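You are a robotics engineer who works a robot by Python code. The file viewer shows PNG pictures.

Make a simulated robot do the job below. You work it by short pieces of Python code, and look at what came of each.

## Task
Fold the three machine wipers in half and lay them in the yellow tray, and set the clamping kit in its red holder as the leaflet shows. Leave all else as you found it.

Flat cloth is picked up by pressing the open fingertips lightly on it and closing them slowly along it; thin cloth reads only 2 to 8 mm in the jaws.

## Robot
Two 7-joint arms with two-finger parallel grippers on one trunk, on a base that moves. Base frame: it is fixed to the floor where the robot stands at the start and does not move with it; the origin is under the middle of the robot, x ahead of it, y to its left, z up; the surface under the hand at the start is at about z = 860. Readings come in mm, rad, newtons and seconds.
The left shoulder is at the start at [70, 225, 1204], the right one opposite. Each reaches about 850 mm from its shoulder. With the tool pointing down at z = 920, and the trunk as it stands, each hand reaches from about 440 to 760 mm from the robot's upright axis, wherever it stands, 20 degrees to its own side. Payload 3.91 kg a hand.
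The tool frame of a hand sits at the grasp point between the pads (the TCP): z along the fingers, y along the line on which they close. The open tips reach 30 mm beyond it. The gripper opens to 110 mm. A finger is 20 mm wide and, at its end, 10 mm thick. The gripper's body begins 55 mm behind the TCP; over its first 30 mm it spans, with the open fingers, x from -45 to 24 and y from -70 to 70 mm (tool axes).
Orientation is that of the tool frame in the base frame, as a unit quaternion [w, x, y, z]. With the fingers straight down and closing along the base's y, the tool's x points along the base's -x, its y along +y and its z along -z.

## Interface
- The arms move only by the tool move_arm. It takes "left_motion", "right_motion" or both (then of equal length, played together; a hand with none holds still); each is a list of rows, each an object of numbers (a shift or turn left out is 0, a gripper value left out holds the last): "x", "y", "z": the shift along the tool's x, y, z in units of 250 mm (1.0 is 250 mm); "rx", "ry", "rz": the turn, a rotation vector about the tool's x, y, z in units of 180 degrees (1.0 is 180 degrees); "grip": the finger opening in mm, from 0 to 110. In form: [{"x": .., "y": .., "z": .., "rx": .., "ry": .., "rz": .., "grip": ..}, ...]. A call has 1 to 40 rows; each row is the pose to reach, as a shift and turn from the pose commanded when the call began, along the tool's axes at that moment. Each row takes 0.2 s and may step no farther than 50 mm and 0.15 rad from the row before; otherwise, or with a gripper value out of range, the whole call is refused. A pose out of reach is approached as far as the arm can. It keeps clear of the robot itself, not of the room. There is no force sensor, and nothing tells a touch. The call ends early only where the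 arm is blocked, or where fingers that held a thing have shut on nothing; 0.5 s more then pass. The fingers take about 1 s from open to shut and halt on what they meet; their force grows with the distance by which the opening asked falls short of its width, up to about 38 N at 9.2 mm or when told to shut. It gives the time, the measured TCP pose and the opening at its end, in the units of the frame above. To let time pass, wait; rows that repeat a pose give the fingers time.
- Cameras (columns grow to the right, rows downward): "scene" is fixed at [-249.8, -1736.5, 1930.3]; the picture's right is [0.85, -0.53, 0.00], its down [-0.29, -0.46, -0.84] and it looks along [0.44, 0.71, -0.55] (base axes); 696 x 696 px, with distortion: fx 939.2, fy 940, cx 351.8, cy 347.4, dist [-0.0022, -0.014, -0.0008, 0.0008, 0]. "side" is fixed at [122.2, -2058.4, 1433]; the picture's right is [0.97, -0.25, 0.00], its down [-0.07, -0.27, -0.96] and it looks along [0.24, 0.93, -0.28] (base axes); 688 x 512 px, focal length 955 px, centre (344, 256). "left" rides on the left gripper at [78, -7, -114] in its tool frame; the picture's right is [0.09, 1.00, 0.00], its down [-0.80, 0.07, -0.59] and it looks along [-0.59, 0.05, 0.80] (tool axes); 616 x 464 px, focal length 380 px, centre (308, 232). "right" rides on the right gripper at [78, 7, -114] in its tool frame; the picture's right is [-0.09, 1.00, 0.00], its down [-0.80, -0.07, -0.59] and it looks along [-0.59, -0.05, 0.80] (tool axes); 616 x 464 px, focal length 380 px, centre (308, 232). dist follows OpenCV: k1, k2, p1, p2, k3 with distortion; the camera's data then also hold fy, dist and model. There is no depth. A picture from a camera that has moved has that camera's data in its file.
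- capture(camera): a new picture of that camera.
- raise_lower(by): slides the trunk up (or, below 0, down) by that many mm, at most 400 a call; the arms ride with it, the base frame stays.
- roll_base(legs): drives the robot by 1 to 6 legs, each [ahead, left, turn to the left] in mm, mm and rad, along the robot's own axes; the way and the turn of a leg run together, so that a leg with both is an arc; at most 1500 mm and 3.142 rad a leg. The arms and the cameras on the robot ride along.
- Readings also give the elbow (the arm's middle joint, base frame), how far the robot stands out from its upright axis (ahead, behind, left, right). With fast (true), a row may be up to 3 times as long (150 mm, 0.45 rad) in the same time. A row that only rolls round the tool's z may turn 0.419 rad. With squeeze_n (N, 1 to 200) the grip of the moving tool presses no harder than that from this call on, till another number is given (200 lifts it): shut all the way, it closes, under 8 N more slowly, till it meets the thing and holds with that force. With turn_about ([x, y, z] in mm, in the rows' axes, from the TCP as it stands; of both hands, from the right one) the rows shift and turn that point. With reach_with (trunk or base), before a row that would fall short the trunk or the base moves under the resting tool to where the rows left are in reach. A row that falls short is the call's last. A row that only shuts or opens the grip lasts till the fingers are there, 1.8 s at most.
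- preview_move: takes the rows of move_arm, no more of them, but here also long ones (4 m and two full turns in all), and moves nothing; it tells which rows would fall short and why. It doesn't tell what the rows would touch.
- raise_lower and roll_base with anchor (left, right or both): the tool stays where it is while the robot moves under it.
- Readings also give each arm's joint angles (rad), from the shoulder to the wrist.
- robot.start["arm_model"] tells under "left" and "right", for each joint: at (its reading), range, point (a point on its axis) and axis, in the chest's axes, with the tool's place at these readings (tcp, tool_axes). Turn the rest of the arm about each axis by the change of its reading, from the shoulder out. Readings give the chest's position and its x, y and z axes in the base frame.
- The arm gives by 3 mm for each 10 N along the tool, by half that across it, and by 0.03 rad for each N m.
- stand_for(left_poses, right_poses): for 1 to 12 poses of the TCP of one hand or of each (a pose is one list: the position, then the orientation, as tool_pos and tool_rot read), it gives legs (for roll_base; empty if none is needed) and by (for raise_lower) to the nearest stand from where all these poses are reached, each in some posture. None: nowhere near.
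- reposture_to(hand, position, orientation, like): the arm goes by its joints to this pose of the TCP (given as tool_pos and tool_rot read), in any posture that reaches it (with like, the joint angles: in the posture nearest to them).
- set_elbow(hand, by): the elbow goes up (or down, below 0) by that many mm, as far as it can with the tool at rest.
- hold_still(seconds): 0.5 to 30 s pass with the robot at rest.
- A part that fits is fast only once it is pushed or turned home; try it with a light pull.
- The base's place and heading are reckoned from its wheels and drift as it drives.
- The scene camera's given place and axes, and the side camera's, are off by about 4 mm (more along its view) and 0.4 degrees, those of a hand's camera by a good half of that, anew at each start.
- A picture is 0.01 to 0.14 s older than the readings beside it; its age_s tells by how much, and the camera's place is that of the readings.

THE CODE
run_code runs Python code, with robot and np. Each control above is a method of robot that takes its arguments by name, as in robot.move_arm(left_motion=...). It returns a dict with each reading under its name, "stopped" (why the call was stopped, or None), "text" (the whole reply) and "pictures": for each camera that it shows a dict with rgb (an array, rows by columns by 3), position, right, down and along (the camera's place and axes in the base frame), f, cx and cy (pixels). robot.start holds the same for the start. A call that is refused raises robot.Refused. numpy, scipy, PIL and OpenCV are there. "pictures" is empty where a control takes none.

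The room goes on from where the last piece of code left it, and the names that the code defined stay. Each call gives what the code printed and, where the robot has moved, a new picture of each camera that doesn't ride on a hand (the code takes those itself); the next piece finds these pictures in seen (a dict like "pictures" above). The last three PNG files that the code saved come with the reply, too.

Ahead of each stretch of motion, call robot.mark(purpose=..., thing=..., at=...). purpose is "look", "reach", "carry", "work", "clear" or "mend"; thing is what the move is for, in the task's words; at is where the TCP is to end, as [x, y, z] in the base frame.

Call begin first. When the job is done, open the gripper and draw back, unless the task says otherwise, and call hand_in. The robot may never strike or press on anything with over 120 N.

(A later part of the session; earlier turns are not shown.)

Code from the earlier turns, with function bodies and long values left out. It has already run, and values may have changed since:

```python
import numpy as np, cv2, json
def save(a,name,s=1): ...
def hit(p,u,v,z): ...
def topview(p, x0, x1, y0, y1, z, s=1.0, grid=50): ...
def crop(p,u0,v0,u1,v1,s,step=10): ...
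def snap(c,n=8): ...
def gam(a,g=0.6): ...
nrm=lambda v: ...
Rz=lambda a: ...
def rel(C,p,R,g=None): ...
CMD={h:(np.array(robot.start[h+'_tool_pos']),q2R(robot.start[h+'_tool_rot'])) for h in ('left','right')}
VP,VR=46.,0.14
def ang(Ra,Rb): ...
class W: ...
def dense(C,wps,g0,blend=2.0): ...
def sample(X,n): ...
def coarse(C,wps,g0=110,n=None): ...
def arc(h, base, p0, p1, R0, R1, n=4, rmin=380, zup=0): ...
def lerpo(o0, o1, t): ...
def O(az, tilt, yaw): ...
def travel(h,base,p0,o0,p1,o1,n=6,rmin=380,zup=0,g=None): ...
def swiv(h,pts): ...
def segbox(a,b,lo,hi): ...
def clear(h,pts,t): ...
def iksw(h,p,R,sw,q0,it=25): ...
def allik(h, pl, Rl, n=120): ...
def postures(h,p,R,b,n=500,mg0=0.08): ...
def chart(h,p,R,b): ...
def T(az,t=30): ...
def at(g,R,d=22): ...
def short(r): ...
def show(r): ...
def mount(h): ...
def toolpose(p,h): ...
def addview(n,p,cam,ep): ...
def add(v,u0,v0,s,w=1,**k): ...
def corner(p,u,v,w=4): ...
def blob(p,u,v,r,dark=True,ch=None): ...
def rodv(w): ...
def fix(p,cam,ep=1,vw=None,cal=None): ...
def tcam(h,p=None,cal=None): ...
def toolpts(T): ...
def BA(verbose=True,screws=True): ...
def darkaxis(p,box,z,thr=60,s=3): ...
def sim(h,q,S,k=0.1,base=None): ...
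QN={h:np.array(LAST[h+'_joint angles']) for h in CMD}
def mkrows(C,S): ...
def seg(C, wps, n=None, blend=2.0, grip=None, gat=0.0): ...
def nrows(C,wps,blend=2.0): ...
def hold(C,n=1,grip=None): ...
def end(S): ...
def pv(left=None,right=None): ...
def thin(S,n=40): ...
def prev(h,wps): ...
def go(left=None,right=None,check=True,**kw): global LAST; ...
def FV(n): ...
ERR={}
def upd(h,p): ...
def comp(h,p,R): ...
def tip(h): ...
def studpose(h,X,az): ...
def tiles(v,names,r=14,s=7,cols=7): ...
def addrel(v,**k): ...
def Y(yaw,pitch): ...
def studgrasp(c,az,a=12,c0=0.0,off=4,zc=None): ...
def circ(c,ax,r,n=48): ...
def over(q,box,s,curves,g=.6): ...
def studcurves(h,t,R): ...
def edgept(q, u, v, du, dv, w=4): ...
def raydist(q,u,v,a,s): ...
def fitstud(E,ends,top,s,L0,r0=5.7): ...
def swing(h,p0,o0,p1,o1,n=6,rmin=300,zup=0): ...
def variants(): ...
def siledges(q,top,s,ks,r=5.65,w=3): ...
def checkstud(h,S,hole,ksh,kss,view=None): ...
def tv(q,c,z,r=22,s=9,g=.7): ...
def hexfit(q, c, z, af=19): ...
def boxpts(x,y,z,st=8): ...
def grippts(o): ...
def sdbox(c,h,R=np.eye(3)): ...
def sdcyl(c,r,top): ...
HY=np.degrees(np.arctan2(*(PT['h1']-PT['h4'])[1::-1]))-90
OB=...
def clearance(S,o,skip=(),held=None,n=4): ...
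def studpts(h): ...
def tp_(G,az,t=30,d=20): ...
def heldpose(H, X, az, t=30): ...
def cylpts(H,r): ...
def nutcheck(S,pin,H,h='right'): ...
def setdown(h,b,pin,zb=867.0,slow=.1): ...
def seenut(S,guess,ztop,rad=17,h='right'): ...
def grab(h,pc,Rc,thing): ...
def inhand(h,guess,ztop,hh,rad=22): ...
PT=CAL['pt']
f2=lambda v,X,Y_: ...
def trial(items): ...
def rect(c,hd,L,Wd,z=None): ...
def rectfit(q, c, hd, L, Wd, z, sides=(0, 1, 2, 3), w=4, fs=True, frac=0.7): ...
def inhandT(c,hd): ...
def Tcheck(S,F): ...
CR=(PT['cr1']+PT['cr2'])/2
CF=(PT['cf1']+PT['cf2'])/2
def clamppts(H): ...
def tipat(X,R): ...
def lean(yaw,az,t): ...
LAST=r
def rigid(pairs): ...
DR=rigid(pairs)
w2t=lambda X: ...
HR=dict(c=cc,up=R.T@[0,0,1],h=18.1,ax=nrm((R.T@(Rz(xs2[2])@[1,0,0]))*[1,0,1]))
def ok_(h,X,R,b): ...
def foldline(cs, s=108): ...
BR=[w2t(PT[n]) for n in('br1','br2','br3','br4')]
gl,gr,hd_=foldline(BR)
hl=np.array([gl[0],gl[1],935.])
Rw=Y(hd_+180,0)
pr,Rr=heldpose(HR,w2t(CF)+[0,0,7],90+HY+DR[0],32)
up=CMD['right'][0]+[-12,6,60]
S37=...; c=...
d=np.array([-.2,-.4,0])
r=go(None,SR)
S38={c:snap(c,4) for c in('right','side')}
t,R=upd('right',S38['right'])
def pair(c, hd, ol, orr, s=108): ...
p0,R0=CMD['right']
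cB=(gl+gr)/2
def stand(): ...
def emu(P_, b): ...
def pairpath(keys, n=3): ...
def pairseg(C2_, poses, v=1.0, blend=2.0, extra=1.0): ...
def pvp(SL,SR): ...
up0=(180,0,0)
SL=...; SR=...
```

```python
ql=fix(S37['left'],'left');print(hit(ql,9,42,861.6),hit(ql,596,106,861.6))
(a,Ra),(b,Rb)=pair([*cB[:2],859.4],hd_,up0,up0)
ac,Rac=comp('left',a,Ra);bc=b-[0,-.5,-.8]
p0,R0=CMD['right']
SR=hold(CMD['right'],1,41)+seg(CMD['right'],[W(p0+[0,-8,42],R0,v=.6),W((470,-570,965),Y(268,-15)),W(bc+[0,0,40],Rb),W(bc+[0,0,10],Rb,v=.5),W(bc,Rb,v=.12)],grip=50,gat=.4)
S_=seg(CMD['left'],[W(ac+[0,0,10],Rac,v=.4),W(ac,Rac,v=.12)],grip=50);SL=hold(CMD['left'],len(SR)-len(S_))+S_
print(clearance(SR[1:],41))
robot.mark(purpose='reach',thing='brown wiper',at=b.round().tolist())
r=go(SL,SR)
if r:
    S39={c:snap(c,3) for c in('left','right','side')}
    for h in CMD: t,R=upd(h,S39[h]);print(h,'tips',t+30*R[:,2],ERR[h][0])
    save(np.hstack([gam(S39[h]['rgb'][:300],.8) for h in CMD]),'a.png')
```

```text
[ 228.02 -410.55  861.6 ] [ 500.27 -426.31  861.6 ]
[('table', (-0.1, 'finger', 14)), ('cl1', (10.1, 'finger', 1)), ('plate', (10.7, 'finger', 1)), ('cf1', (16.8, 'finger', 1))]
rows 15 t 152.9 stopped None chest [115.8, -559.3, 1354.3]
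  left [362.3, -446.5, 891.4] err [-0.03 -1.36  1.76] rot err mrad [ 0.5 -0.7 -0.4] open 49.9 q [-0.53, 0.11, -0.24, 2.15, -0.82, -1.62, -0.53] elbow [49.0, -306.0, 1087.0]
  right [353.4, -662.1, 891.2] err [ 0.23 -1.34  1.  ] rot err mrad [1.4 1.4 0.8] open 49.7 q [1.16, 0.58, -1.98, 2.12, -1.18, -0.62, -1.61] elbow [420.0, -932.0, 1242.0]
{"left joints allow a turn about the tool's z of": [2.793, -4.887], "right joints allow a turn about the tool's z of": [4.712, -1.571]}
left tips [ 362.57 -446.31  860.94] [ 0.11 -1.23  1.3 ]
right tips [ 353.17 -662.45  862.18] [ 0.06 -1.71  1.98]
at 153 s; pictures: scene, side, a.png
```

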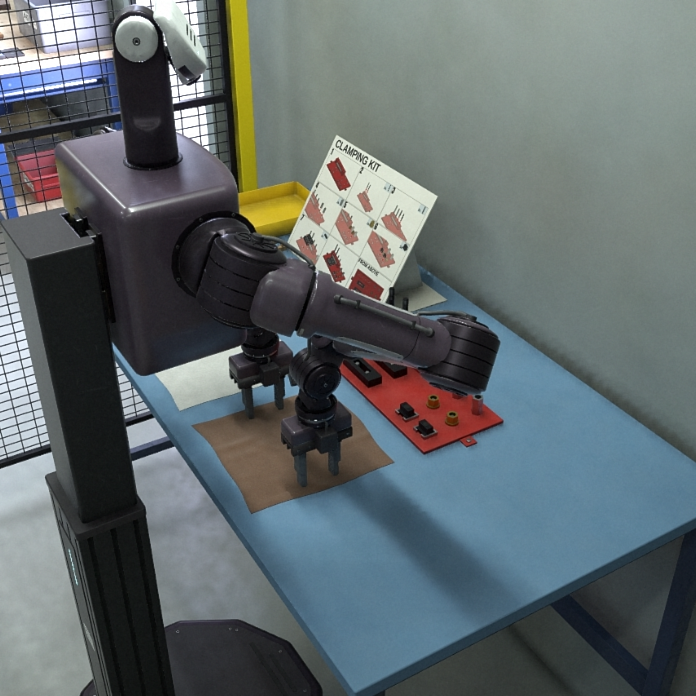

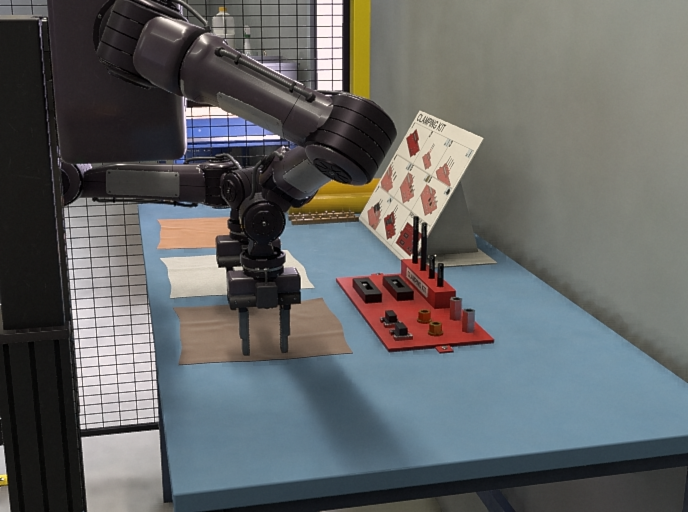

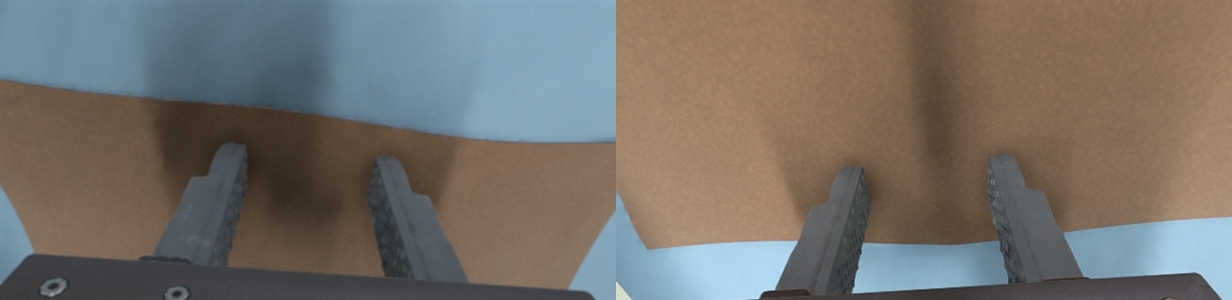

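```python
def pinch(thing):
    D={}
    for h in CMD:
        p,R=CMD[h];gs=[44,38,32,26,20,14];S=[(p-[0,0,.08*(i+1)],R,g) for i,g in enumerate(gs)];D[h]=S+hold(end(S),1,0)
    robot.mark(purpose='work',thing=thing,at=CMD['right'][0].round().tolist())
    return go(**D)
r=pinch('brown wiper: pinch up its middle line')
S40={c:snap(c,3) for c in('left','right','side','scene')}
save(np.hstack([gam(S40[h]['rgb'][:300],.8) for h in CMD]),'a.png')
save(np.hstack([gam(crop(S40['side'],160,280,370,380,4),.8),gam(crop(S40['scene'],180,380,400,520,3),.8)[:400]]),'b.png')
```

```text
rows 7 t 162.1 stopped None chest [115.3, -559.1, 1354.1]
  left [361.8, -446.9, 891.2] err [-0.53 -1.76  2.04] rot err mrad [-0.9  0.7 -0.4] open 2.0 q [-0.53, 0.1, -0.24, 2.15, -0.82, -1.62, -0.53] elbow [48.0, -308.0, 1087.0]
  right [353.1, -661.2, 891.3] err [-0.07 -0.44  1.58] rot err mrad [-1.4  1.4  3.6] open 2.7 q [1.16, 0.58, -1.98, 2.12, -1.19, -0.62, -1.61] elbow [421.0, -931.0, 1241.0]
{"left joints allow a turn about the tool's z of": [2.793, -4.887], "right joints allow a turn about the tool's z of": [4.712, -1.571]}
at 162 s; pictures: scene, side, a.png, b.png
```

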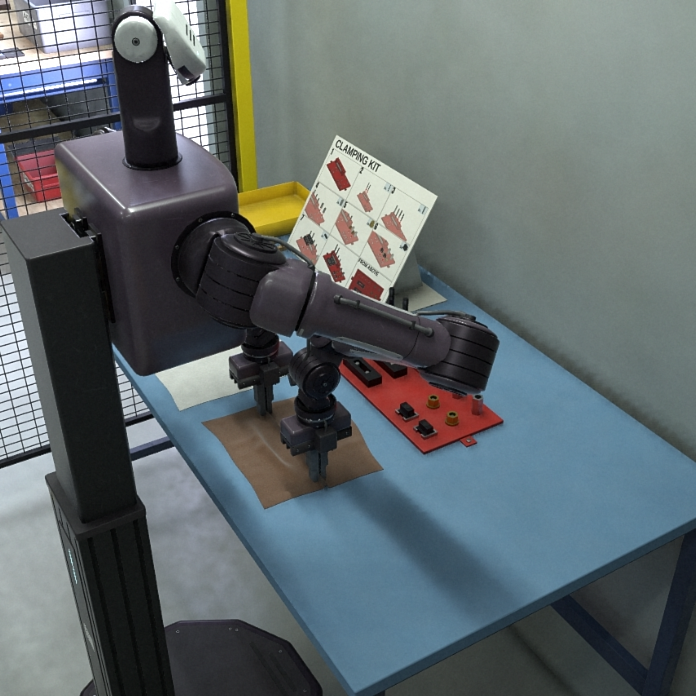

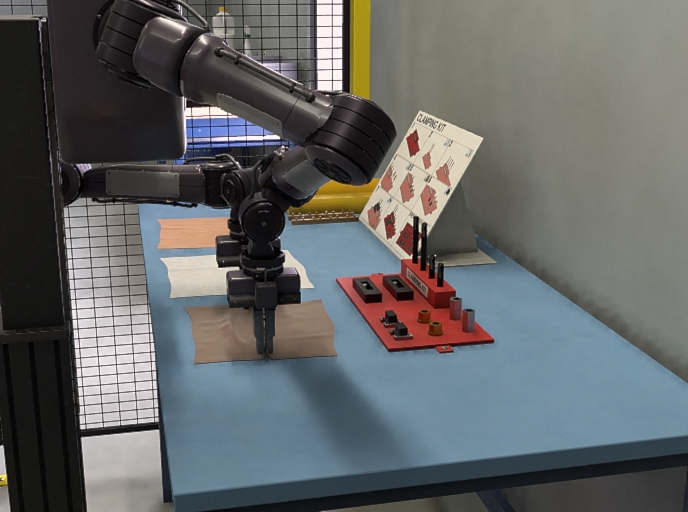

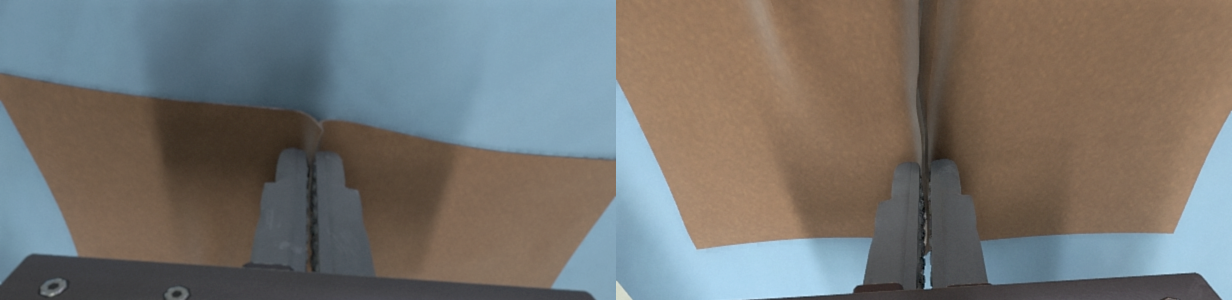

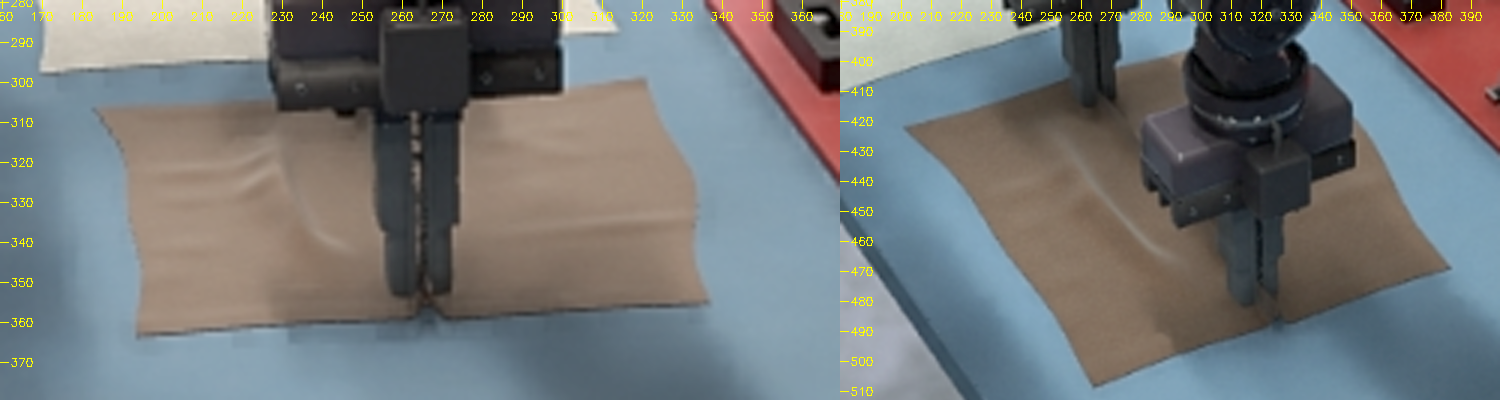

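```python
import inspect
pb={h:snap(h,1) for h in CMD}
E0={h:(toolpose(pb[h],h)[0]-CMD[h][0]) for h in CMD};print(E0)
robot.mark(purpose='work',thing='brown machine wiper',at=(CMD['right'][0]+[0,0,70]).round().tolist())
r=robot.raise_lower(by=70);LAST=r;print(r['text'])
pa={h:snap(h,2) for h in CMD}
for h in CMD:
    t,R=toolpose(pa[h],h);print(h,t,t-CMD[h][0])
save(np.hstack([gam(pa['left']['rgb']) if False else pa['left']['rgb'],pa['right']['rgb']]),'h.png',1)
```

```text
{'left': array([-0.42, -1.72,  1.6 ]), 'right': array([-0.28, -0.68,  2.43])}
time: 163.5
left_tool_pos: [362.7, -446.3, 958.9]
left_tool_rot: [0.001, 0.722, 0.692, 0.001]
left_opening: 2.0
left_joint angles: [-0.529, 0.11, -0.246, 2.143, -0.812, -1.614, -0.538]
left_elbow: [49.0, -306.0, 1157.0]
right_tool_pos: [353.4, -661.5, 958.3]
right_tool_rot: [0.0, 0.722, 0.692, 0.0]
right_opening: 2.5
right_joint angles: [1.154, 0.578, -1.986, 2.114, -1.173, -0.628, -1.614]
right_elbow: [421.0, -931.0, 1311.0]
trunk travel left (down, up): [-919.0, 21.0]
robot x, y, heading: [113.0, -562.5, 0.004]
stands out: [380.0, 260.0, 310.0, 450.0]
chest position: [116.8, -558.8, 1424.2]
chest axes: [[1.0, 0.0038, -0.0022], [-0.0038, 1.0, 0.0001], [0.0022, -0.0001, 1.0]]
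left [ 362.89 -446.18  958.45] [ 0.55 -1.04 69.28]
right [ 353.06 -661.68  959.11] [-0.12 -0.92 69.39]
at 164 s; pictures: scene, side, h.png
```

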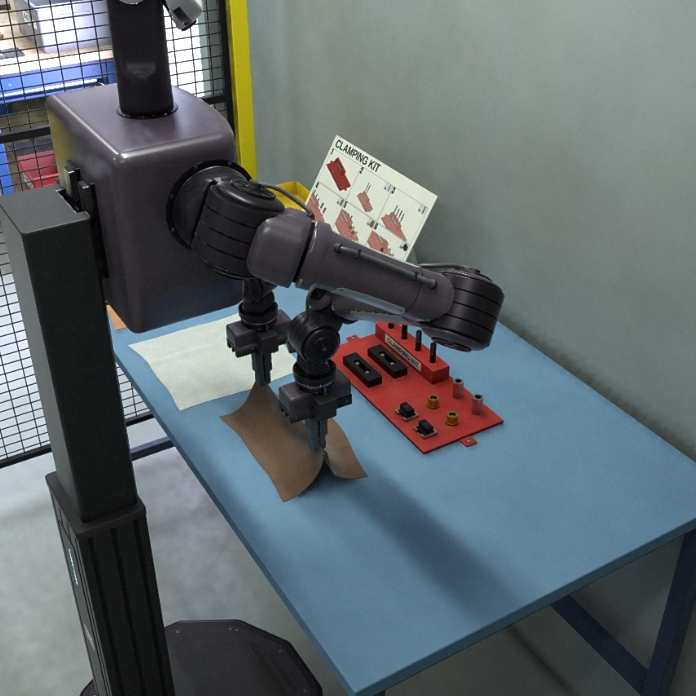

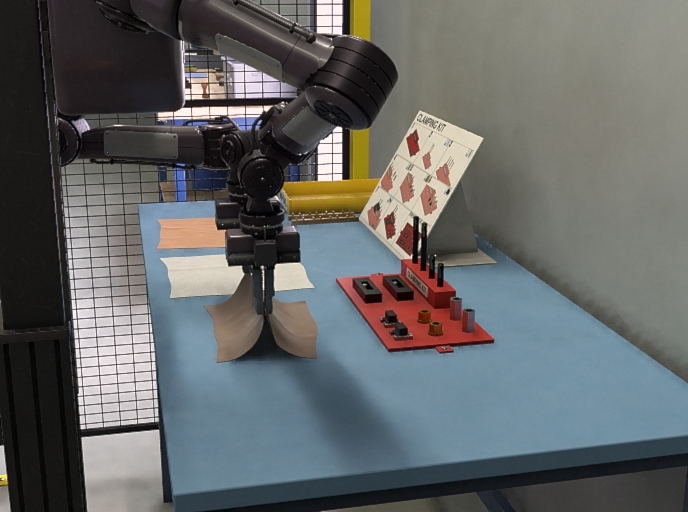

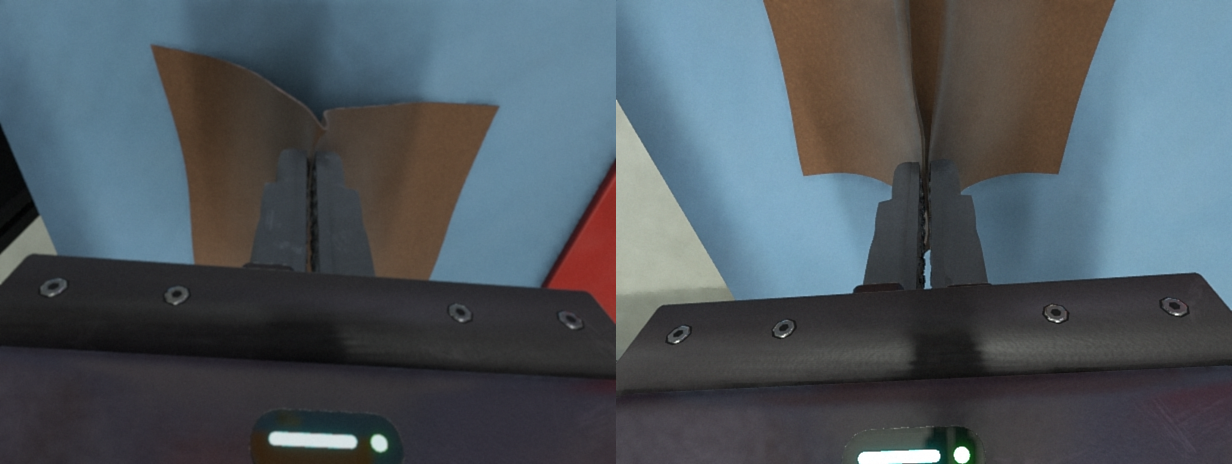

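```python
for h in CMD:
    t,R=toolpose(pa[h],h);CMD[h]=(CMD[h][0]+[0,0,70]+np.array([.9,.3,0]),CMD[h][1]);upd(h,pa[h])
print(ERR)
ps=snap('scene',4);pd=snap('side',4);pr=snap('right',4);pl=snap('left',4)
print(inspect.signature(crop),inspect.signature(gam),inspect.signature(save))
a=crop(ps,200,350,390,520,5,50);b=crop(pd,190,240,340,380,6,50)
save(a,'a.png',1);save(b,'b.png',1)
save(np.hstack([crop(pl,200,40,440,280,3,50),crop(pr,200,0,440,240,3,50)]),'c.png',1)
```

```text
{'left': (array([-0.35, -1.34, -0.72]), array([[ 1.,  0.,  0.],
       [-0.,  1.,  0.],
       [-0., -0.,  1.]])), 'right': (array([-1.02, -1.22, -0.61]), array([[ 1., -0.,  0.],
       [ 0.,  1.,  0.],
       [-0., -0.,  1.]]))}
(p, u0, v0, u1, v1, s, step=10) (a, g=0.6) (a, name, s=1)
at 164 s; pictures: a.png, b.png, c.png
```

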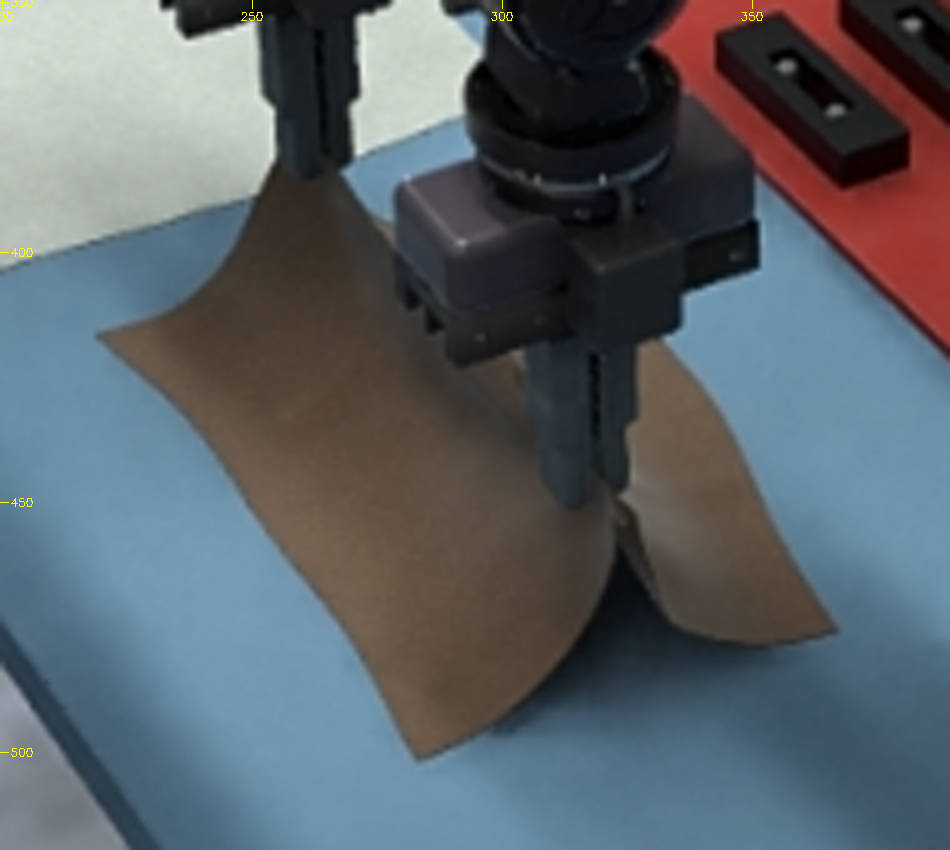

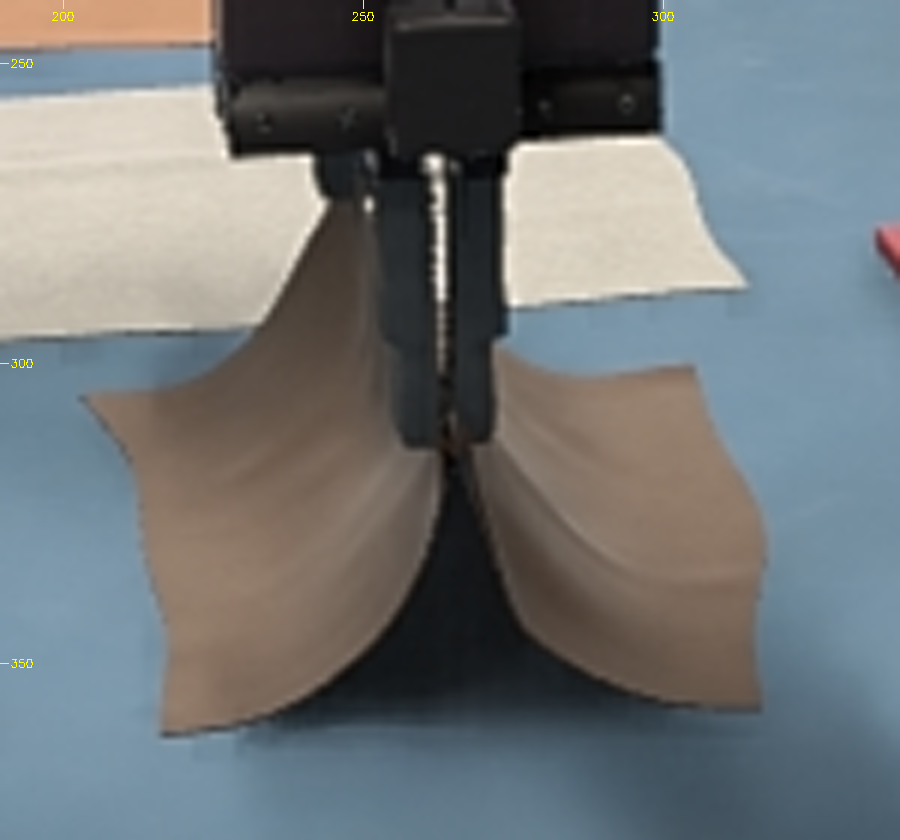

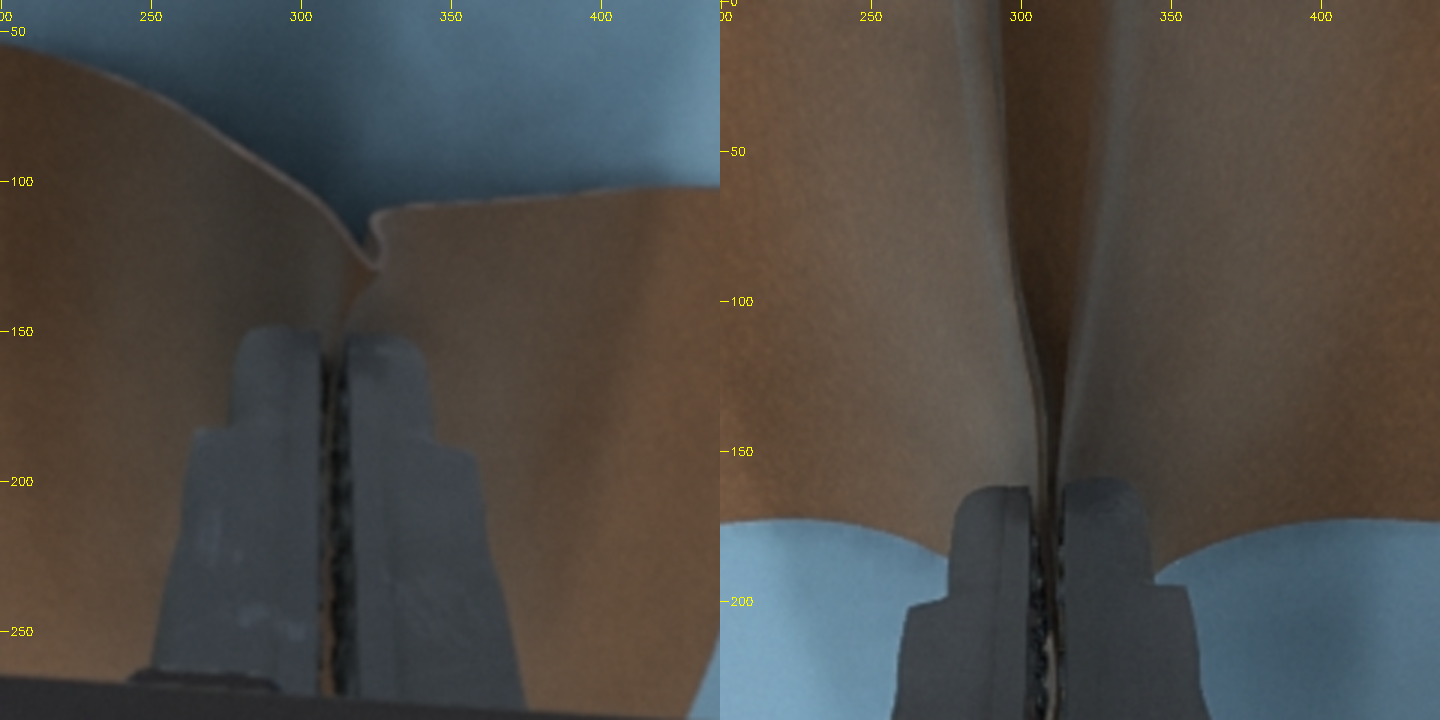

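```python
b=stand();print(b)
k0=([*cB[:2],930],hd_,up0,up0);k1=([cB[0]+50,cB[1],1000],hd_-4,(180,8,0),(180,8,0));kc=([b[0]+410,b[1]+20,1040],70,(180,22,0),(180,20,8))
PP=pairpath([k0,k1,kc],3)
SL,SR=pairseg((CMD['left'],CMD['right']),PP,0.8)
print(len(SL),pvp(SL,SR))
for p in PP: print(p[0][0].round(),p[1][0].round(),(p[0][0]+30*p[0][1][:,2]).round(),(p[1][0]+30*p[1][1][:,2]).round())
print([round(np.linalg.norm((a[0]+30*a[1][:,2])-(c[0]+30*c[1][:,2])),1) for a,c in zip(SL,SR)])
print(OB.keys() if isinstance(OB,dict) else OB)
```

```text
[ 113.   -562.5   220.2     0.23]
9 OK
[ 380. -446.  983.] [ 366. -661.  983.] [ 382. -446.  953.] [ 367. -661.  953.]
[ 398. -446. 1007.] [ 379. -661. 1007.] [ 401. -446.  977.] [ 381. -661.  977.]
[ 416. -446. 1030.] [ 391. -661. 1030.] [ 420. -446. 1000.] [ 396. -661. 1000.]
[ 460. -444. 1043.] [ 419. -657. 1043.] [ 467. -444. 1013.] [ 426. -656. 1013.]
[ 505. -442. 1055.] [ 448. -653. 1055.] [ 513. -442. 1027.] [ 456. -650. 1027.]
[ 549. -441. 1068.] [ 476. -648. 1068.] [ 560. -441. 1040.] [ 486. -644. 1040.]
[np.float64(215.9), np.float64(215.9), np.float64(215.9), np.float64(215.8), np.float64(215.7), np.float64(215.8), np.float64(215.8), np.float64(215.9), np.float64(216.0)]
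dict_keys(['table', 'plate', 'block', 'leaflet', 'lstand', 'tray', 'strips', 'cf1', 'cf2', 'cr1', 'cr2', 'fp1', 'fp2', 'cp1', 'cp2', 'studh1', 'studh2', 'studh4', 'co1', 'co2', 'fn1', 'fn2', 'T1', 'T2', 'cl1', 'studh3'])
at 164 s; pictures: scene, side
```

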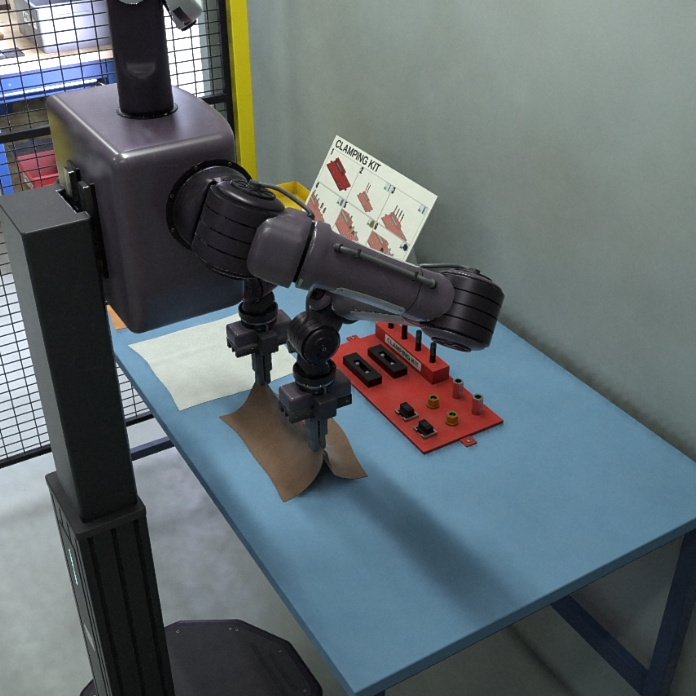

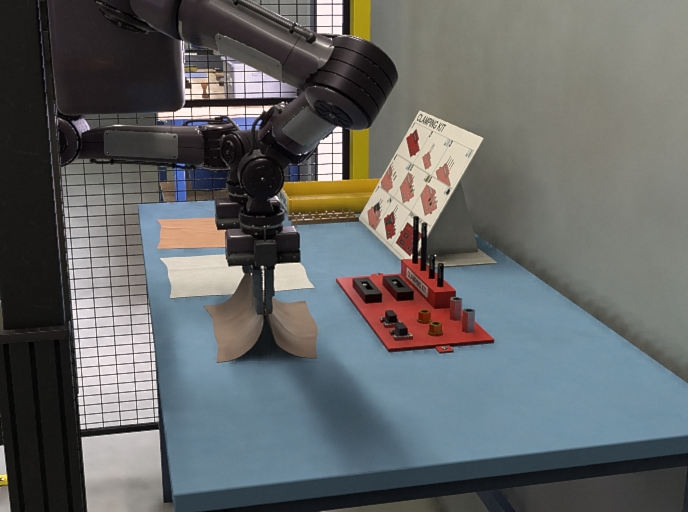

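```python
robot.mark(purpose='carry',thing='brown machine wiper',at=end(SR)[0].round().tolist())
r=go(SL,SR)
ps=snap('scene',3);pd=snap('side',3);pr=snap('right',2);pl=snap('left',2)
save(np.hstack([pl['rgb'],pr['rgb']]),'h.png',1)
```

```text
rows 9 t 165.9 stopped None chest [117.9, -559.1, 1425.0]
  left [547.1, -443.0, 1068.7] err [-1.6  -1.99  0.88] rot err mrad [-1.7 -2.9 -0.3] open 2.0 q [-0.09, 0.01, -0.17, 2.09, -0.92, -1.65, -0.85] elbow [177.0, -334.0, 1125.0]
  right [475.5, -649.2, 1066.8] err [-0.33 -1.12 -1.1 ] rot err mrad [-4.3 -0.4  5.4] open 2.5 q [1.45, 0.72, -1.89, 2.26, -1.12, -0.66, -1.37] elbow [421.0, -965.0, 1389.0]
{"left joints allow a turn about the tool's z of": [1.222, -5.236], "right joints allow a turn about the tool's z of": [4.538, -1.92]}
at 168 s; pictures: scene, side, h.png
```

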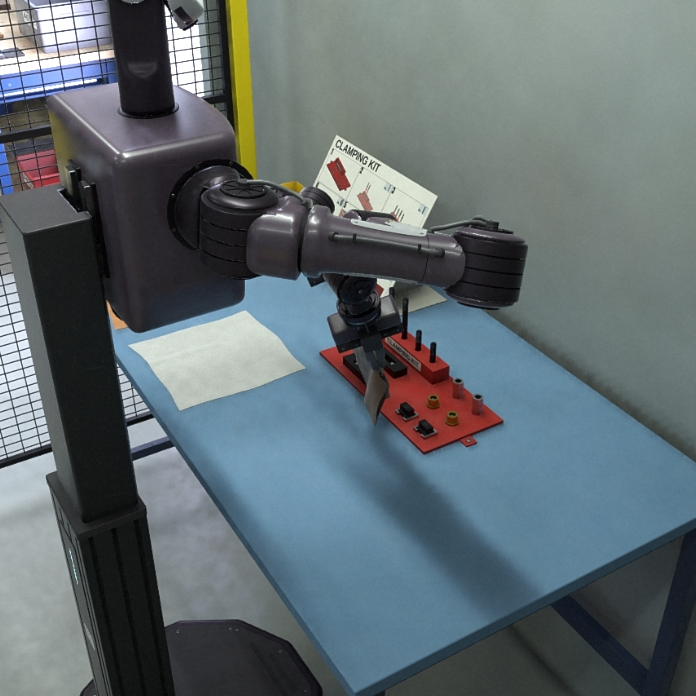

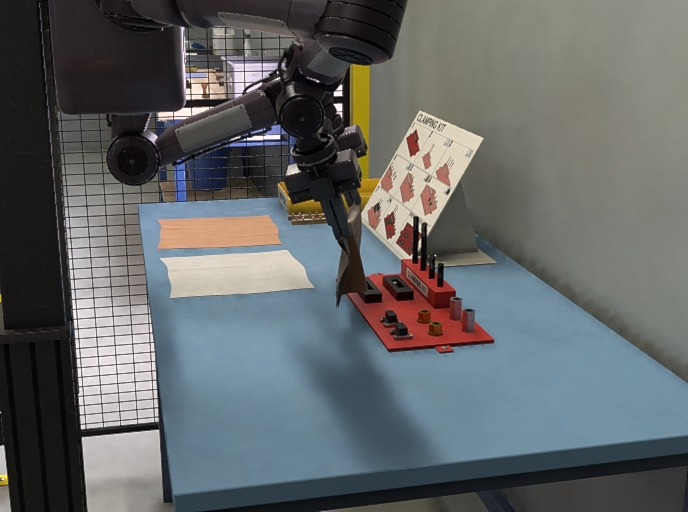

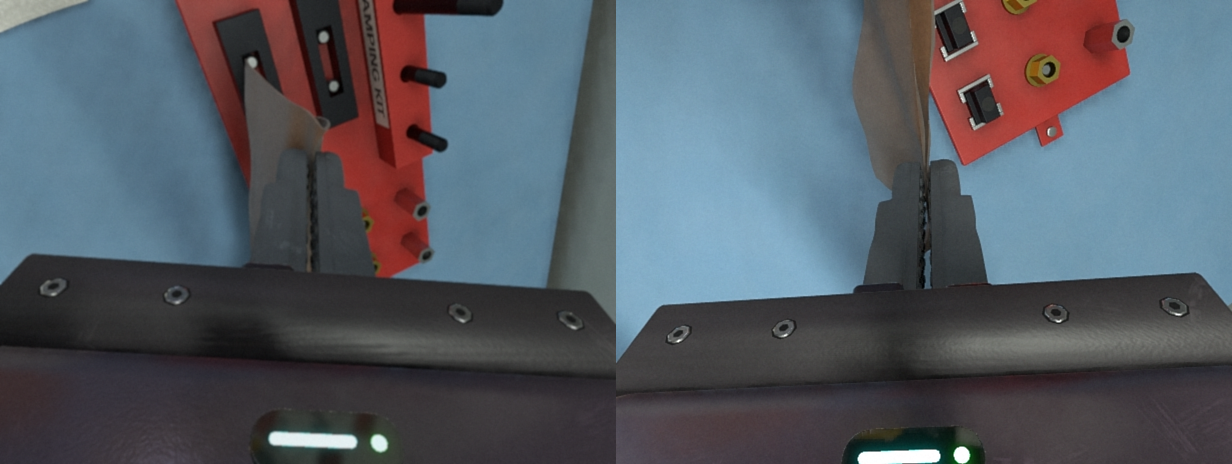

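```python
save(np.hstack([crop(ps,330,330,420,440,6,20)[:660],crop(pd,310,210,400,320,6,20)[:660]]),'a.png',1)
def legto(x,y,hdeg):
    b=LAST['robot x, y, heading'];th=np.radians(hdeg)-b[2];d=(Rz(-np.degrees(b[2]))@[x-b[0],y-b[1],0])[:2]
    V=np.eye(2) if abs(th)<1e-6 else np.array([[np.sin(th),-(1-np.cos(th))],[1-np.cos(th),np.sin(th)]])/th
    a=np.linalg.solve(V,d);return [round(float(a[0]),1),round(float(a[1]),1),round(float(th),4)]
def moved(fn):
    # run a base/trunk move and carry the commanded poses along
    global LAST
    rel={}
    for h in CMD:
        t,R=toolpose(snap(h,1),h);rel[h]=(R.T@(CMD[h][0]-t),R.T@CMD[h][1])
    r=fn();LAST=r;pics={}
    for h in CMD:
        pics[h]=snap(h,2);t,R=toolpose(pics[h],h);CMD[h]=(t+R@rel[h][0],R@rel[h][1]);upd(h,pics[h])
    QN.update({h:np.array(r[h+'_joint angles']) for h in CMD})
    print(r['text']);return r,pics
L=legto(150,100,10);print(L)
robot.mark(purpose='carry',thing='brown machine wiper',at=[520,70,1067])
r,pics=moved(lambda:robot.roll_base(legs=[L]))
save(np.hstack([pics['left']['rgb'],pics['right']['rgb']]),'h.png',1)
```

```text
[96.1, 657.4, 0.1705]
time: 172.1
left_tool_pos: [559.7, 288.9, 1068.8]
left_tool_rot: [0.096, 0.752, 0.631, 0.167]
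left_opening: 2.0
left_joint angles: [-0.086, 0.01, -0.168, 2.091, -0.918, -1.651, -0.853]
left_elbow: [176.0, 333.0, 1125.0]
right_tool_pos: [525.3, 73.8, 1067.0]
right_tool_rot: [0.027, 0.751, 0.634, 0.184]
right_opening: 2.5
right_joint angles: [1.447, 0.714, -1.89, 2.264, -1.126, -0.663, -1.365]
right_elbow: [528.0, -245.0, 1390.0]
trunk travel left (down, up): [-920.0, 20.0]
robot x, y, heading: [150.7, 96.0, 0.176]
stands out: [470.0, 260.0, 280.0, 480.0]
chest position: [157.7, 99.2, 1425.0]
chest axes: [[0.9839, 0.1785, -0.0028], [-0.1785, 0.9839, 0.0016], [0.0031, -0.0011, 1.0]]
at 173 s; pictures: scene, side, a.png, h.png
```

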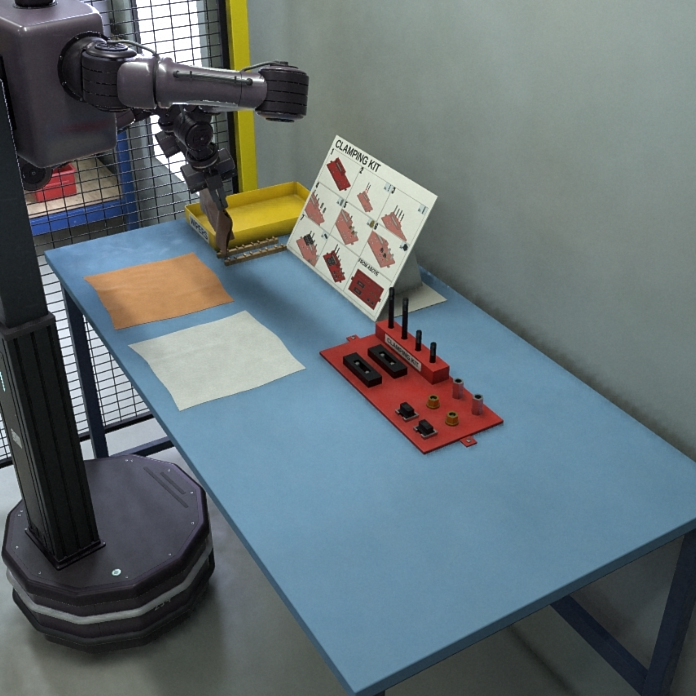

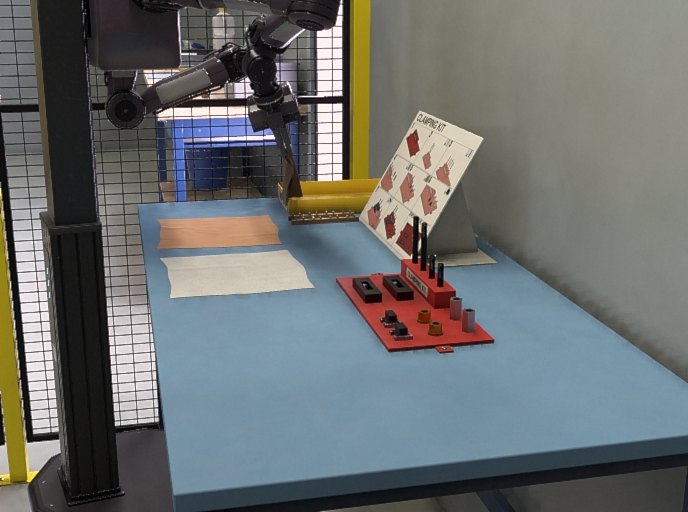

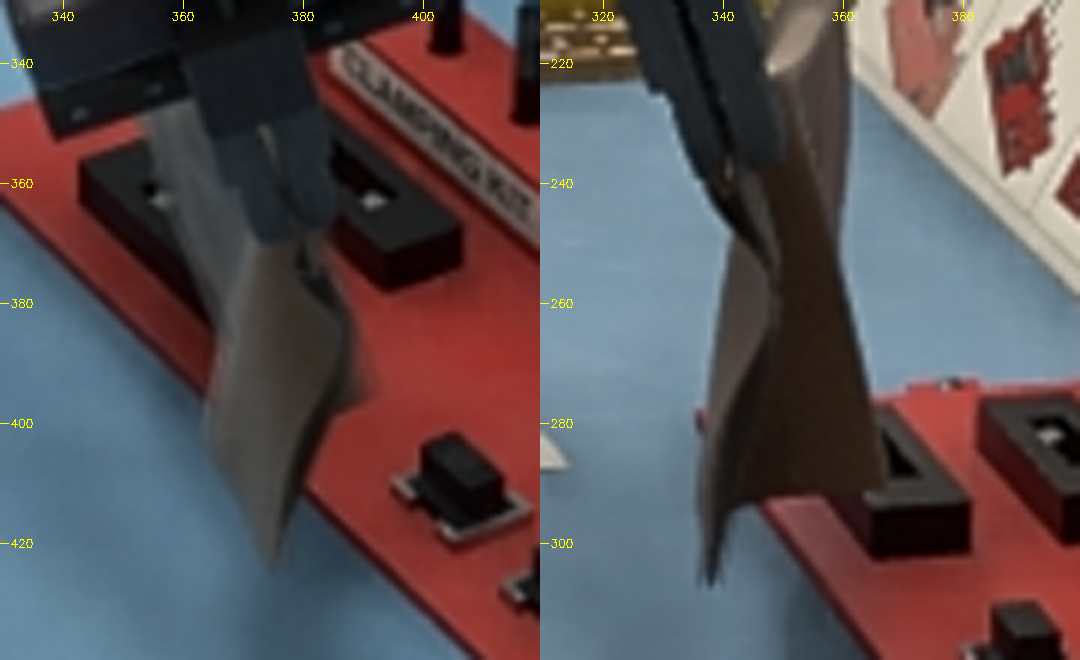

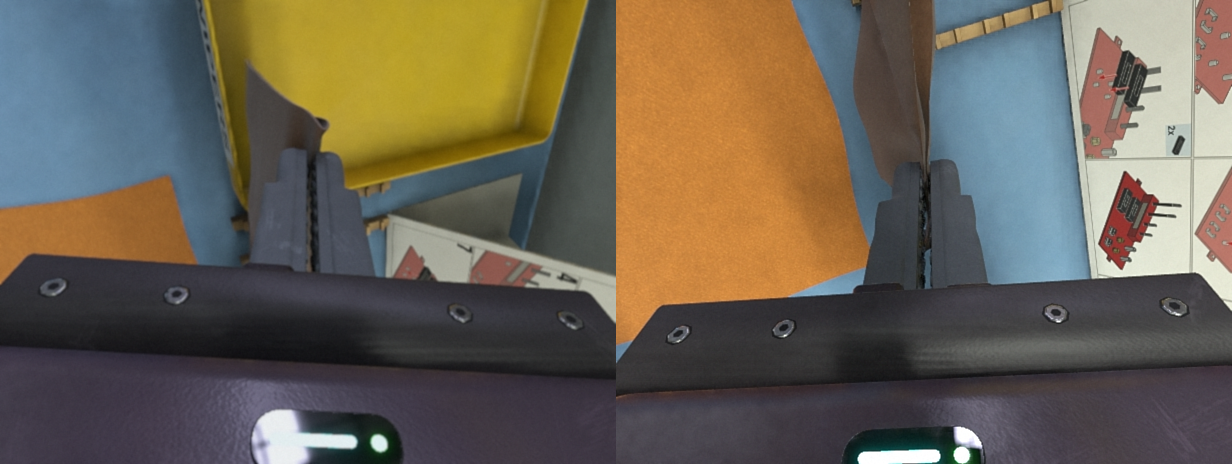

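```python
pl=snap('left',4);pr=snap('right',4)
ql=fix(pl,'left');qr=fix(pr,'right')
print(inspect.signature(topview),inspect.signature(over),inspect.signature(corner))
save(topview(ql,440,960,120,460,903,2,50),'a.png',1)
save(topview(ql,440,960,120,460,862,2,50),'b.png',1)
save(crop(pl,150,0,616,260,3,20),'c.png',1)
print({k:v for k,v in PT.items() if k[:2] in('or','wh','tr')})
```

```text
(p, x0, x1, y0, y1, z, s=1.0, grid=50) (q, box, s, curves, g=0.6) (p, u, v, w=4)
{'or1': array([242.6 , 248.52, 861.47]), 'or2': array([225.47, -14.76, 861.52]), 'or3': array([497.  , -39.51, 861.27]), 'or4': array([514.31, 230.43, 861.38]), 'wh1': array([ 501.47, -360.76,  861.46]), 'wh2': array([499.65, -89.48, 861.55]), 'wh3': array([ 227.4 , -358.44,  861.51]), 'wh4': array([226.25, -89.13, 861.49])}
at 173 s; pictures: a.png, b.png, c.png
```

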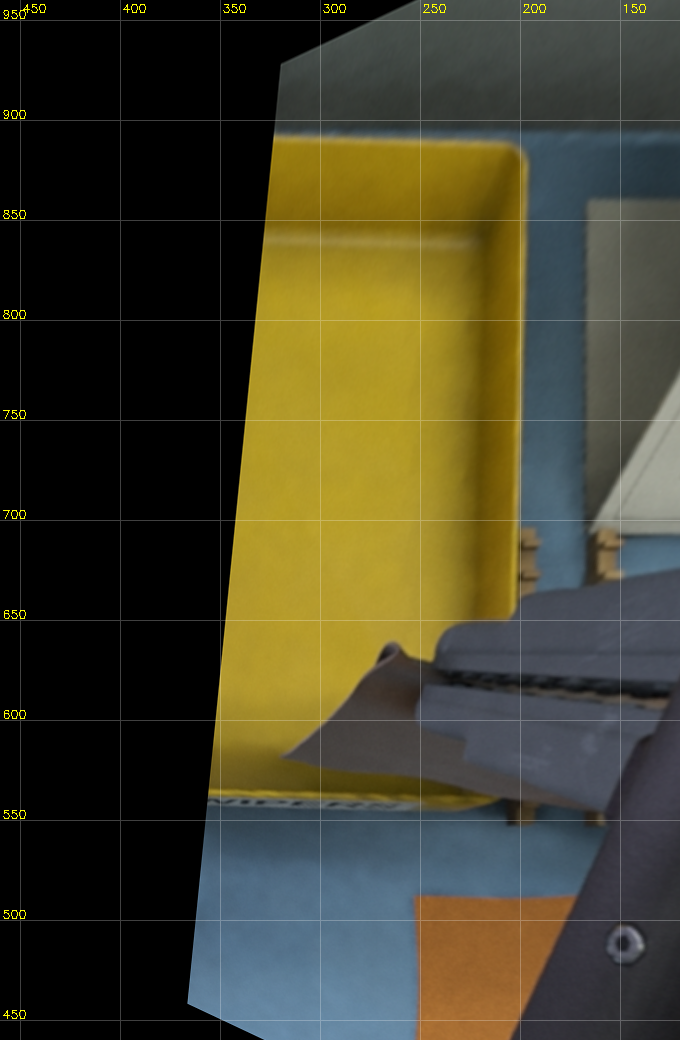

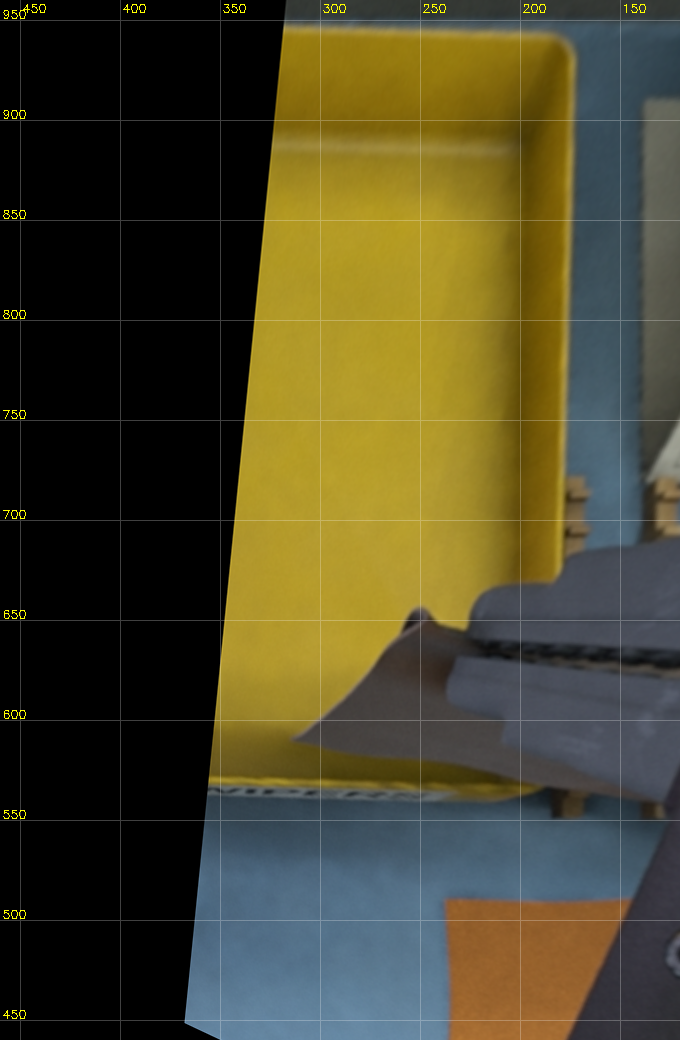

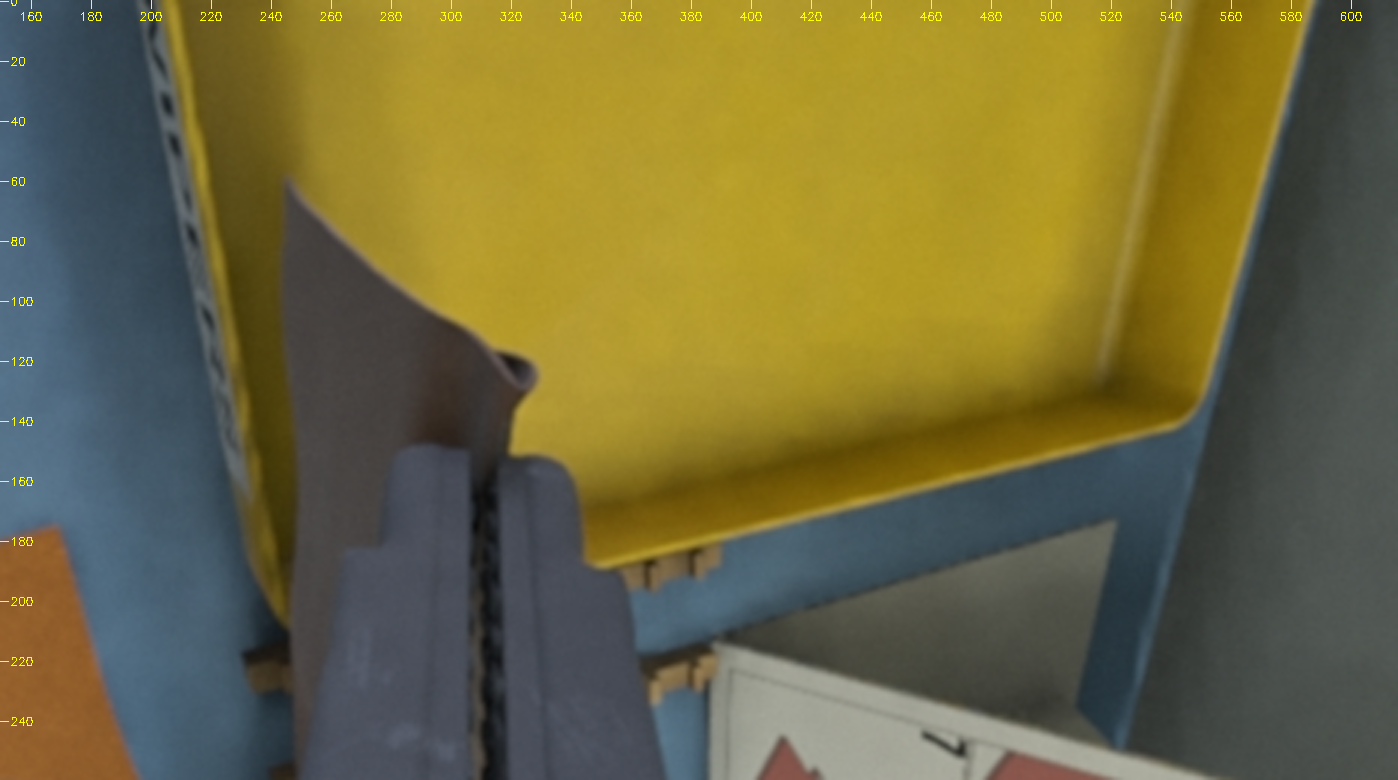

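```python
b=stand();print(b)
tipof=lambda C:C[0]+30*C[1][:,2]
cL,cR=tipof(CMD['left']),tipof(CMD['right']);cn=(cL+cR)/2;hn=np.degrees(np.arctan2(*(cL-cR)[[1,0]]));print(cn,hn,np.linalg.norm(cL-cR))
def lean(R): 
    z=R[:,2];t=np.degrees(np.arccos(-z[2]));a=np.arctan2(z[1],z[0]);return t*np.cos(a),t*np.sin(a)
kn=(cn,hn,(180,*lean(CMD['left'][1])),(180,*lean(CMD['right'][1])));print(kn)
TH=-1.2
def trayd(X):
    # distance to the tray's walls as they lie at this stand
    Z=(X-[726,302,0])@Rz(TH);dx=np.abs(Z[:,0])-162;dy=np.abs(Z[:,1])-99.5
    d=np.where((dx<0)&(dy<0),-np.maximum(dx,dy),np.hypot(np.maximum(dx,0),np.maximum(dy,0)))-2
    return np.hypot(np.maximum(d,0),np.maximum(Z[:,2]-904,0))
OB['tray']=trayd
for cx in (724,718):
    k2=([640,300,1040],35,(180,28,0),(180,22,16));k3=([cx,376,1030],TH,(180,30,0),(180,21,22));k4=([cx,382,975],TH,(180,30,0),(180,21,22));k5=([cx-2,268,868],TH,(180,30,12),(180,20,14));k6=([cx-2,246,878],TH,(180,30,12),(180,20,14))
    PP=pairpath([kn,k2,k3,k4,k5,k6],3)
    SL,SR=pairseg((CMD['left'],CMD['right']),PP,0.8)
    print(cx,len(SL),pvp(SL,SR))
    print(clearance(SL,12,skip=('table',)),clearance(SR,12,skip=('table',)))
```

```text
[150.7   96.   221.    10.08]
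[ 553.34  188.15 1040.27] 79.91291478979932 215.223143783604
(array([ 553.34,  188.15, 1040.27]), np.float64(79.91291478979932), (180, np.float64(21.66606781761206), np.float64(3.8733428238061953)), (180, np.float64(18.297287663606173), np.float64(11.370756711993762)))
724 23 OK
[('tray', (9.4, 'finger', 23)), ('leaflet', (22.5, 'body', 23)), ('lstand', (27.9, 'body', 23)), ('strips', (48.5, 'body', 22))] [('tray', (9.2, 'finger', 23)), ('strips', (17.4, 'finger', 23)), ('leaflet', (130.7, 'finger', 23)), ('lstand', (151.9, 'cam', 23))]
718 23 OK
[('tray', (9.3, 'finger', 23)), ('leaflet', (22.5, 'body', 23)), ('lstand', (28.1, 'body', 23)), ('strips', (45.3, 'body', 22))] [('tray', (9.0, 'finger', 23)), ('strips', (17.4, 'finger', 23)), ('leaflet', (135.0, 'finger', 23)), ('lstand', (156.9, 'cam', 23))]
at 173 s; pictures: scene, side
```

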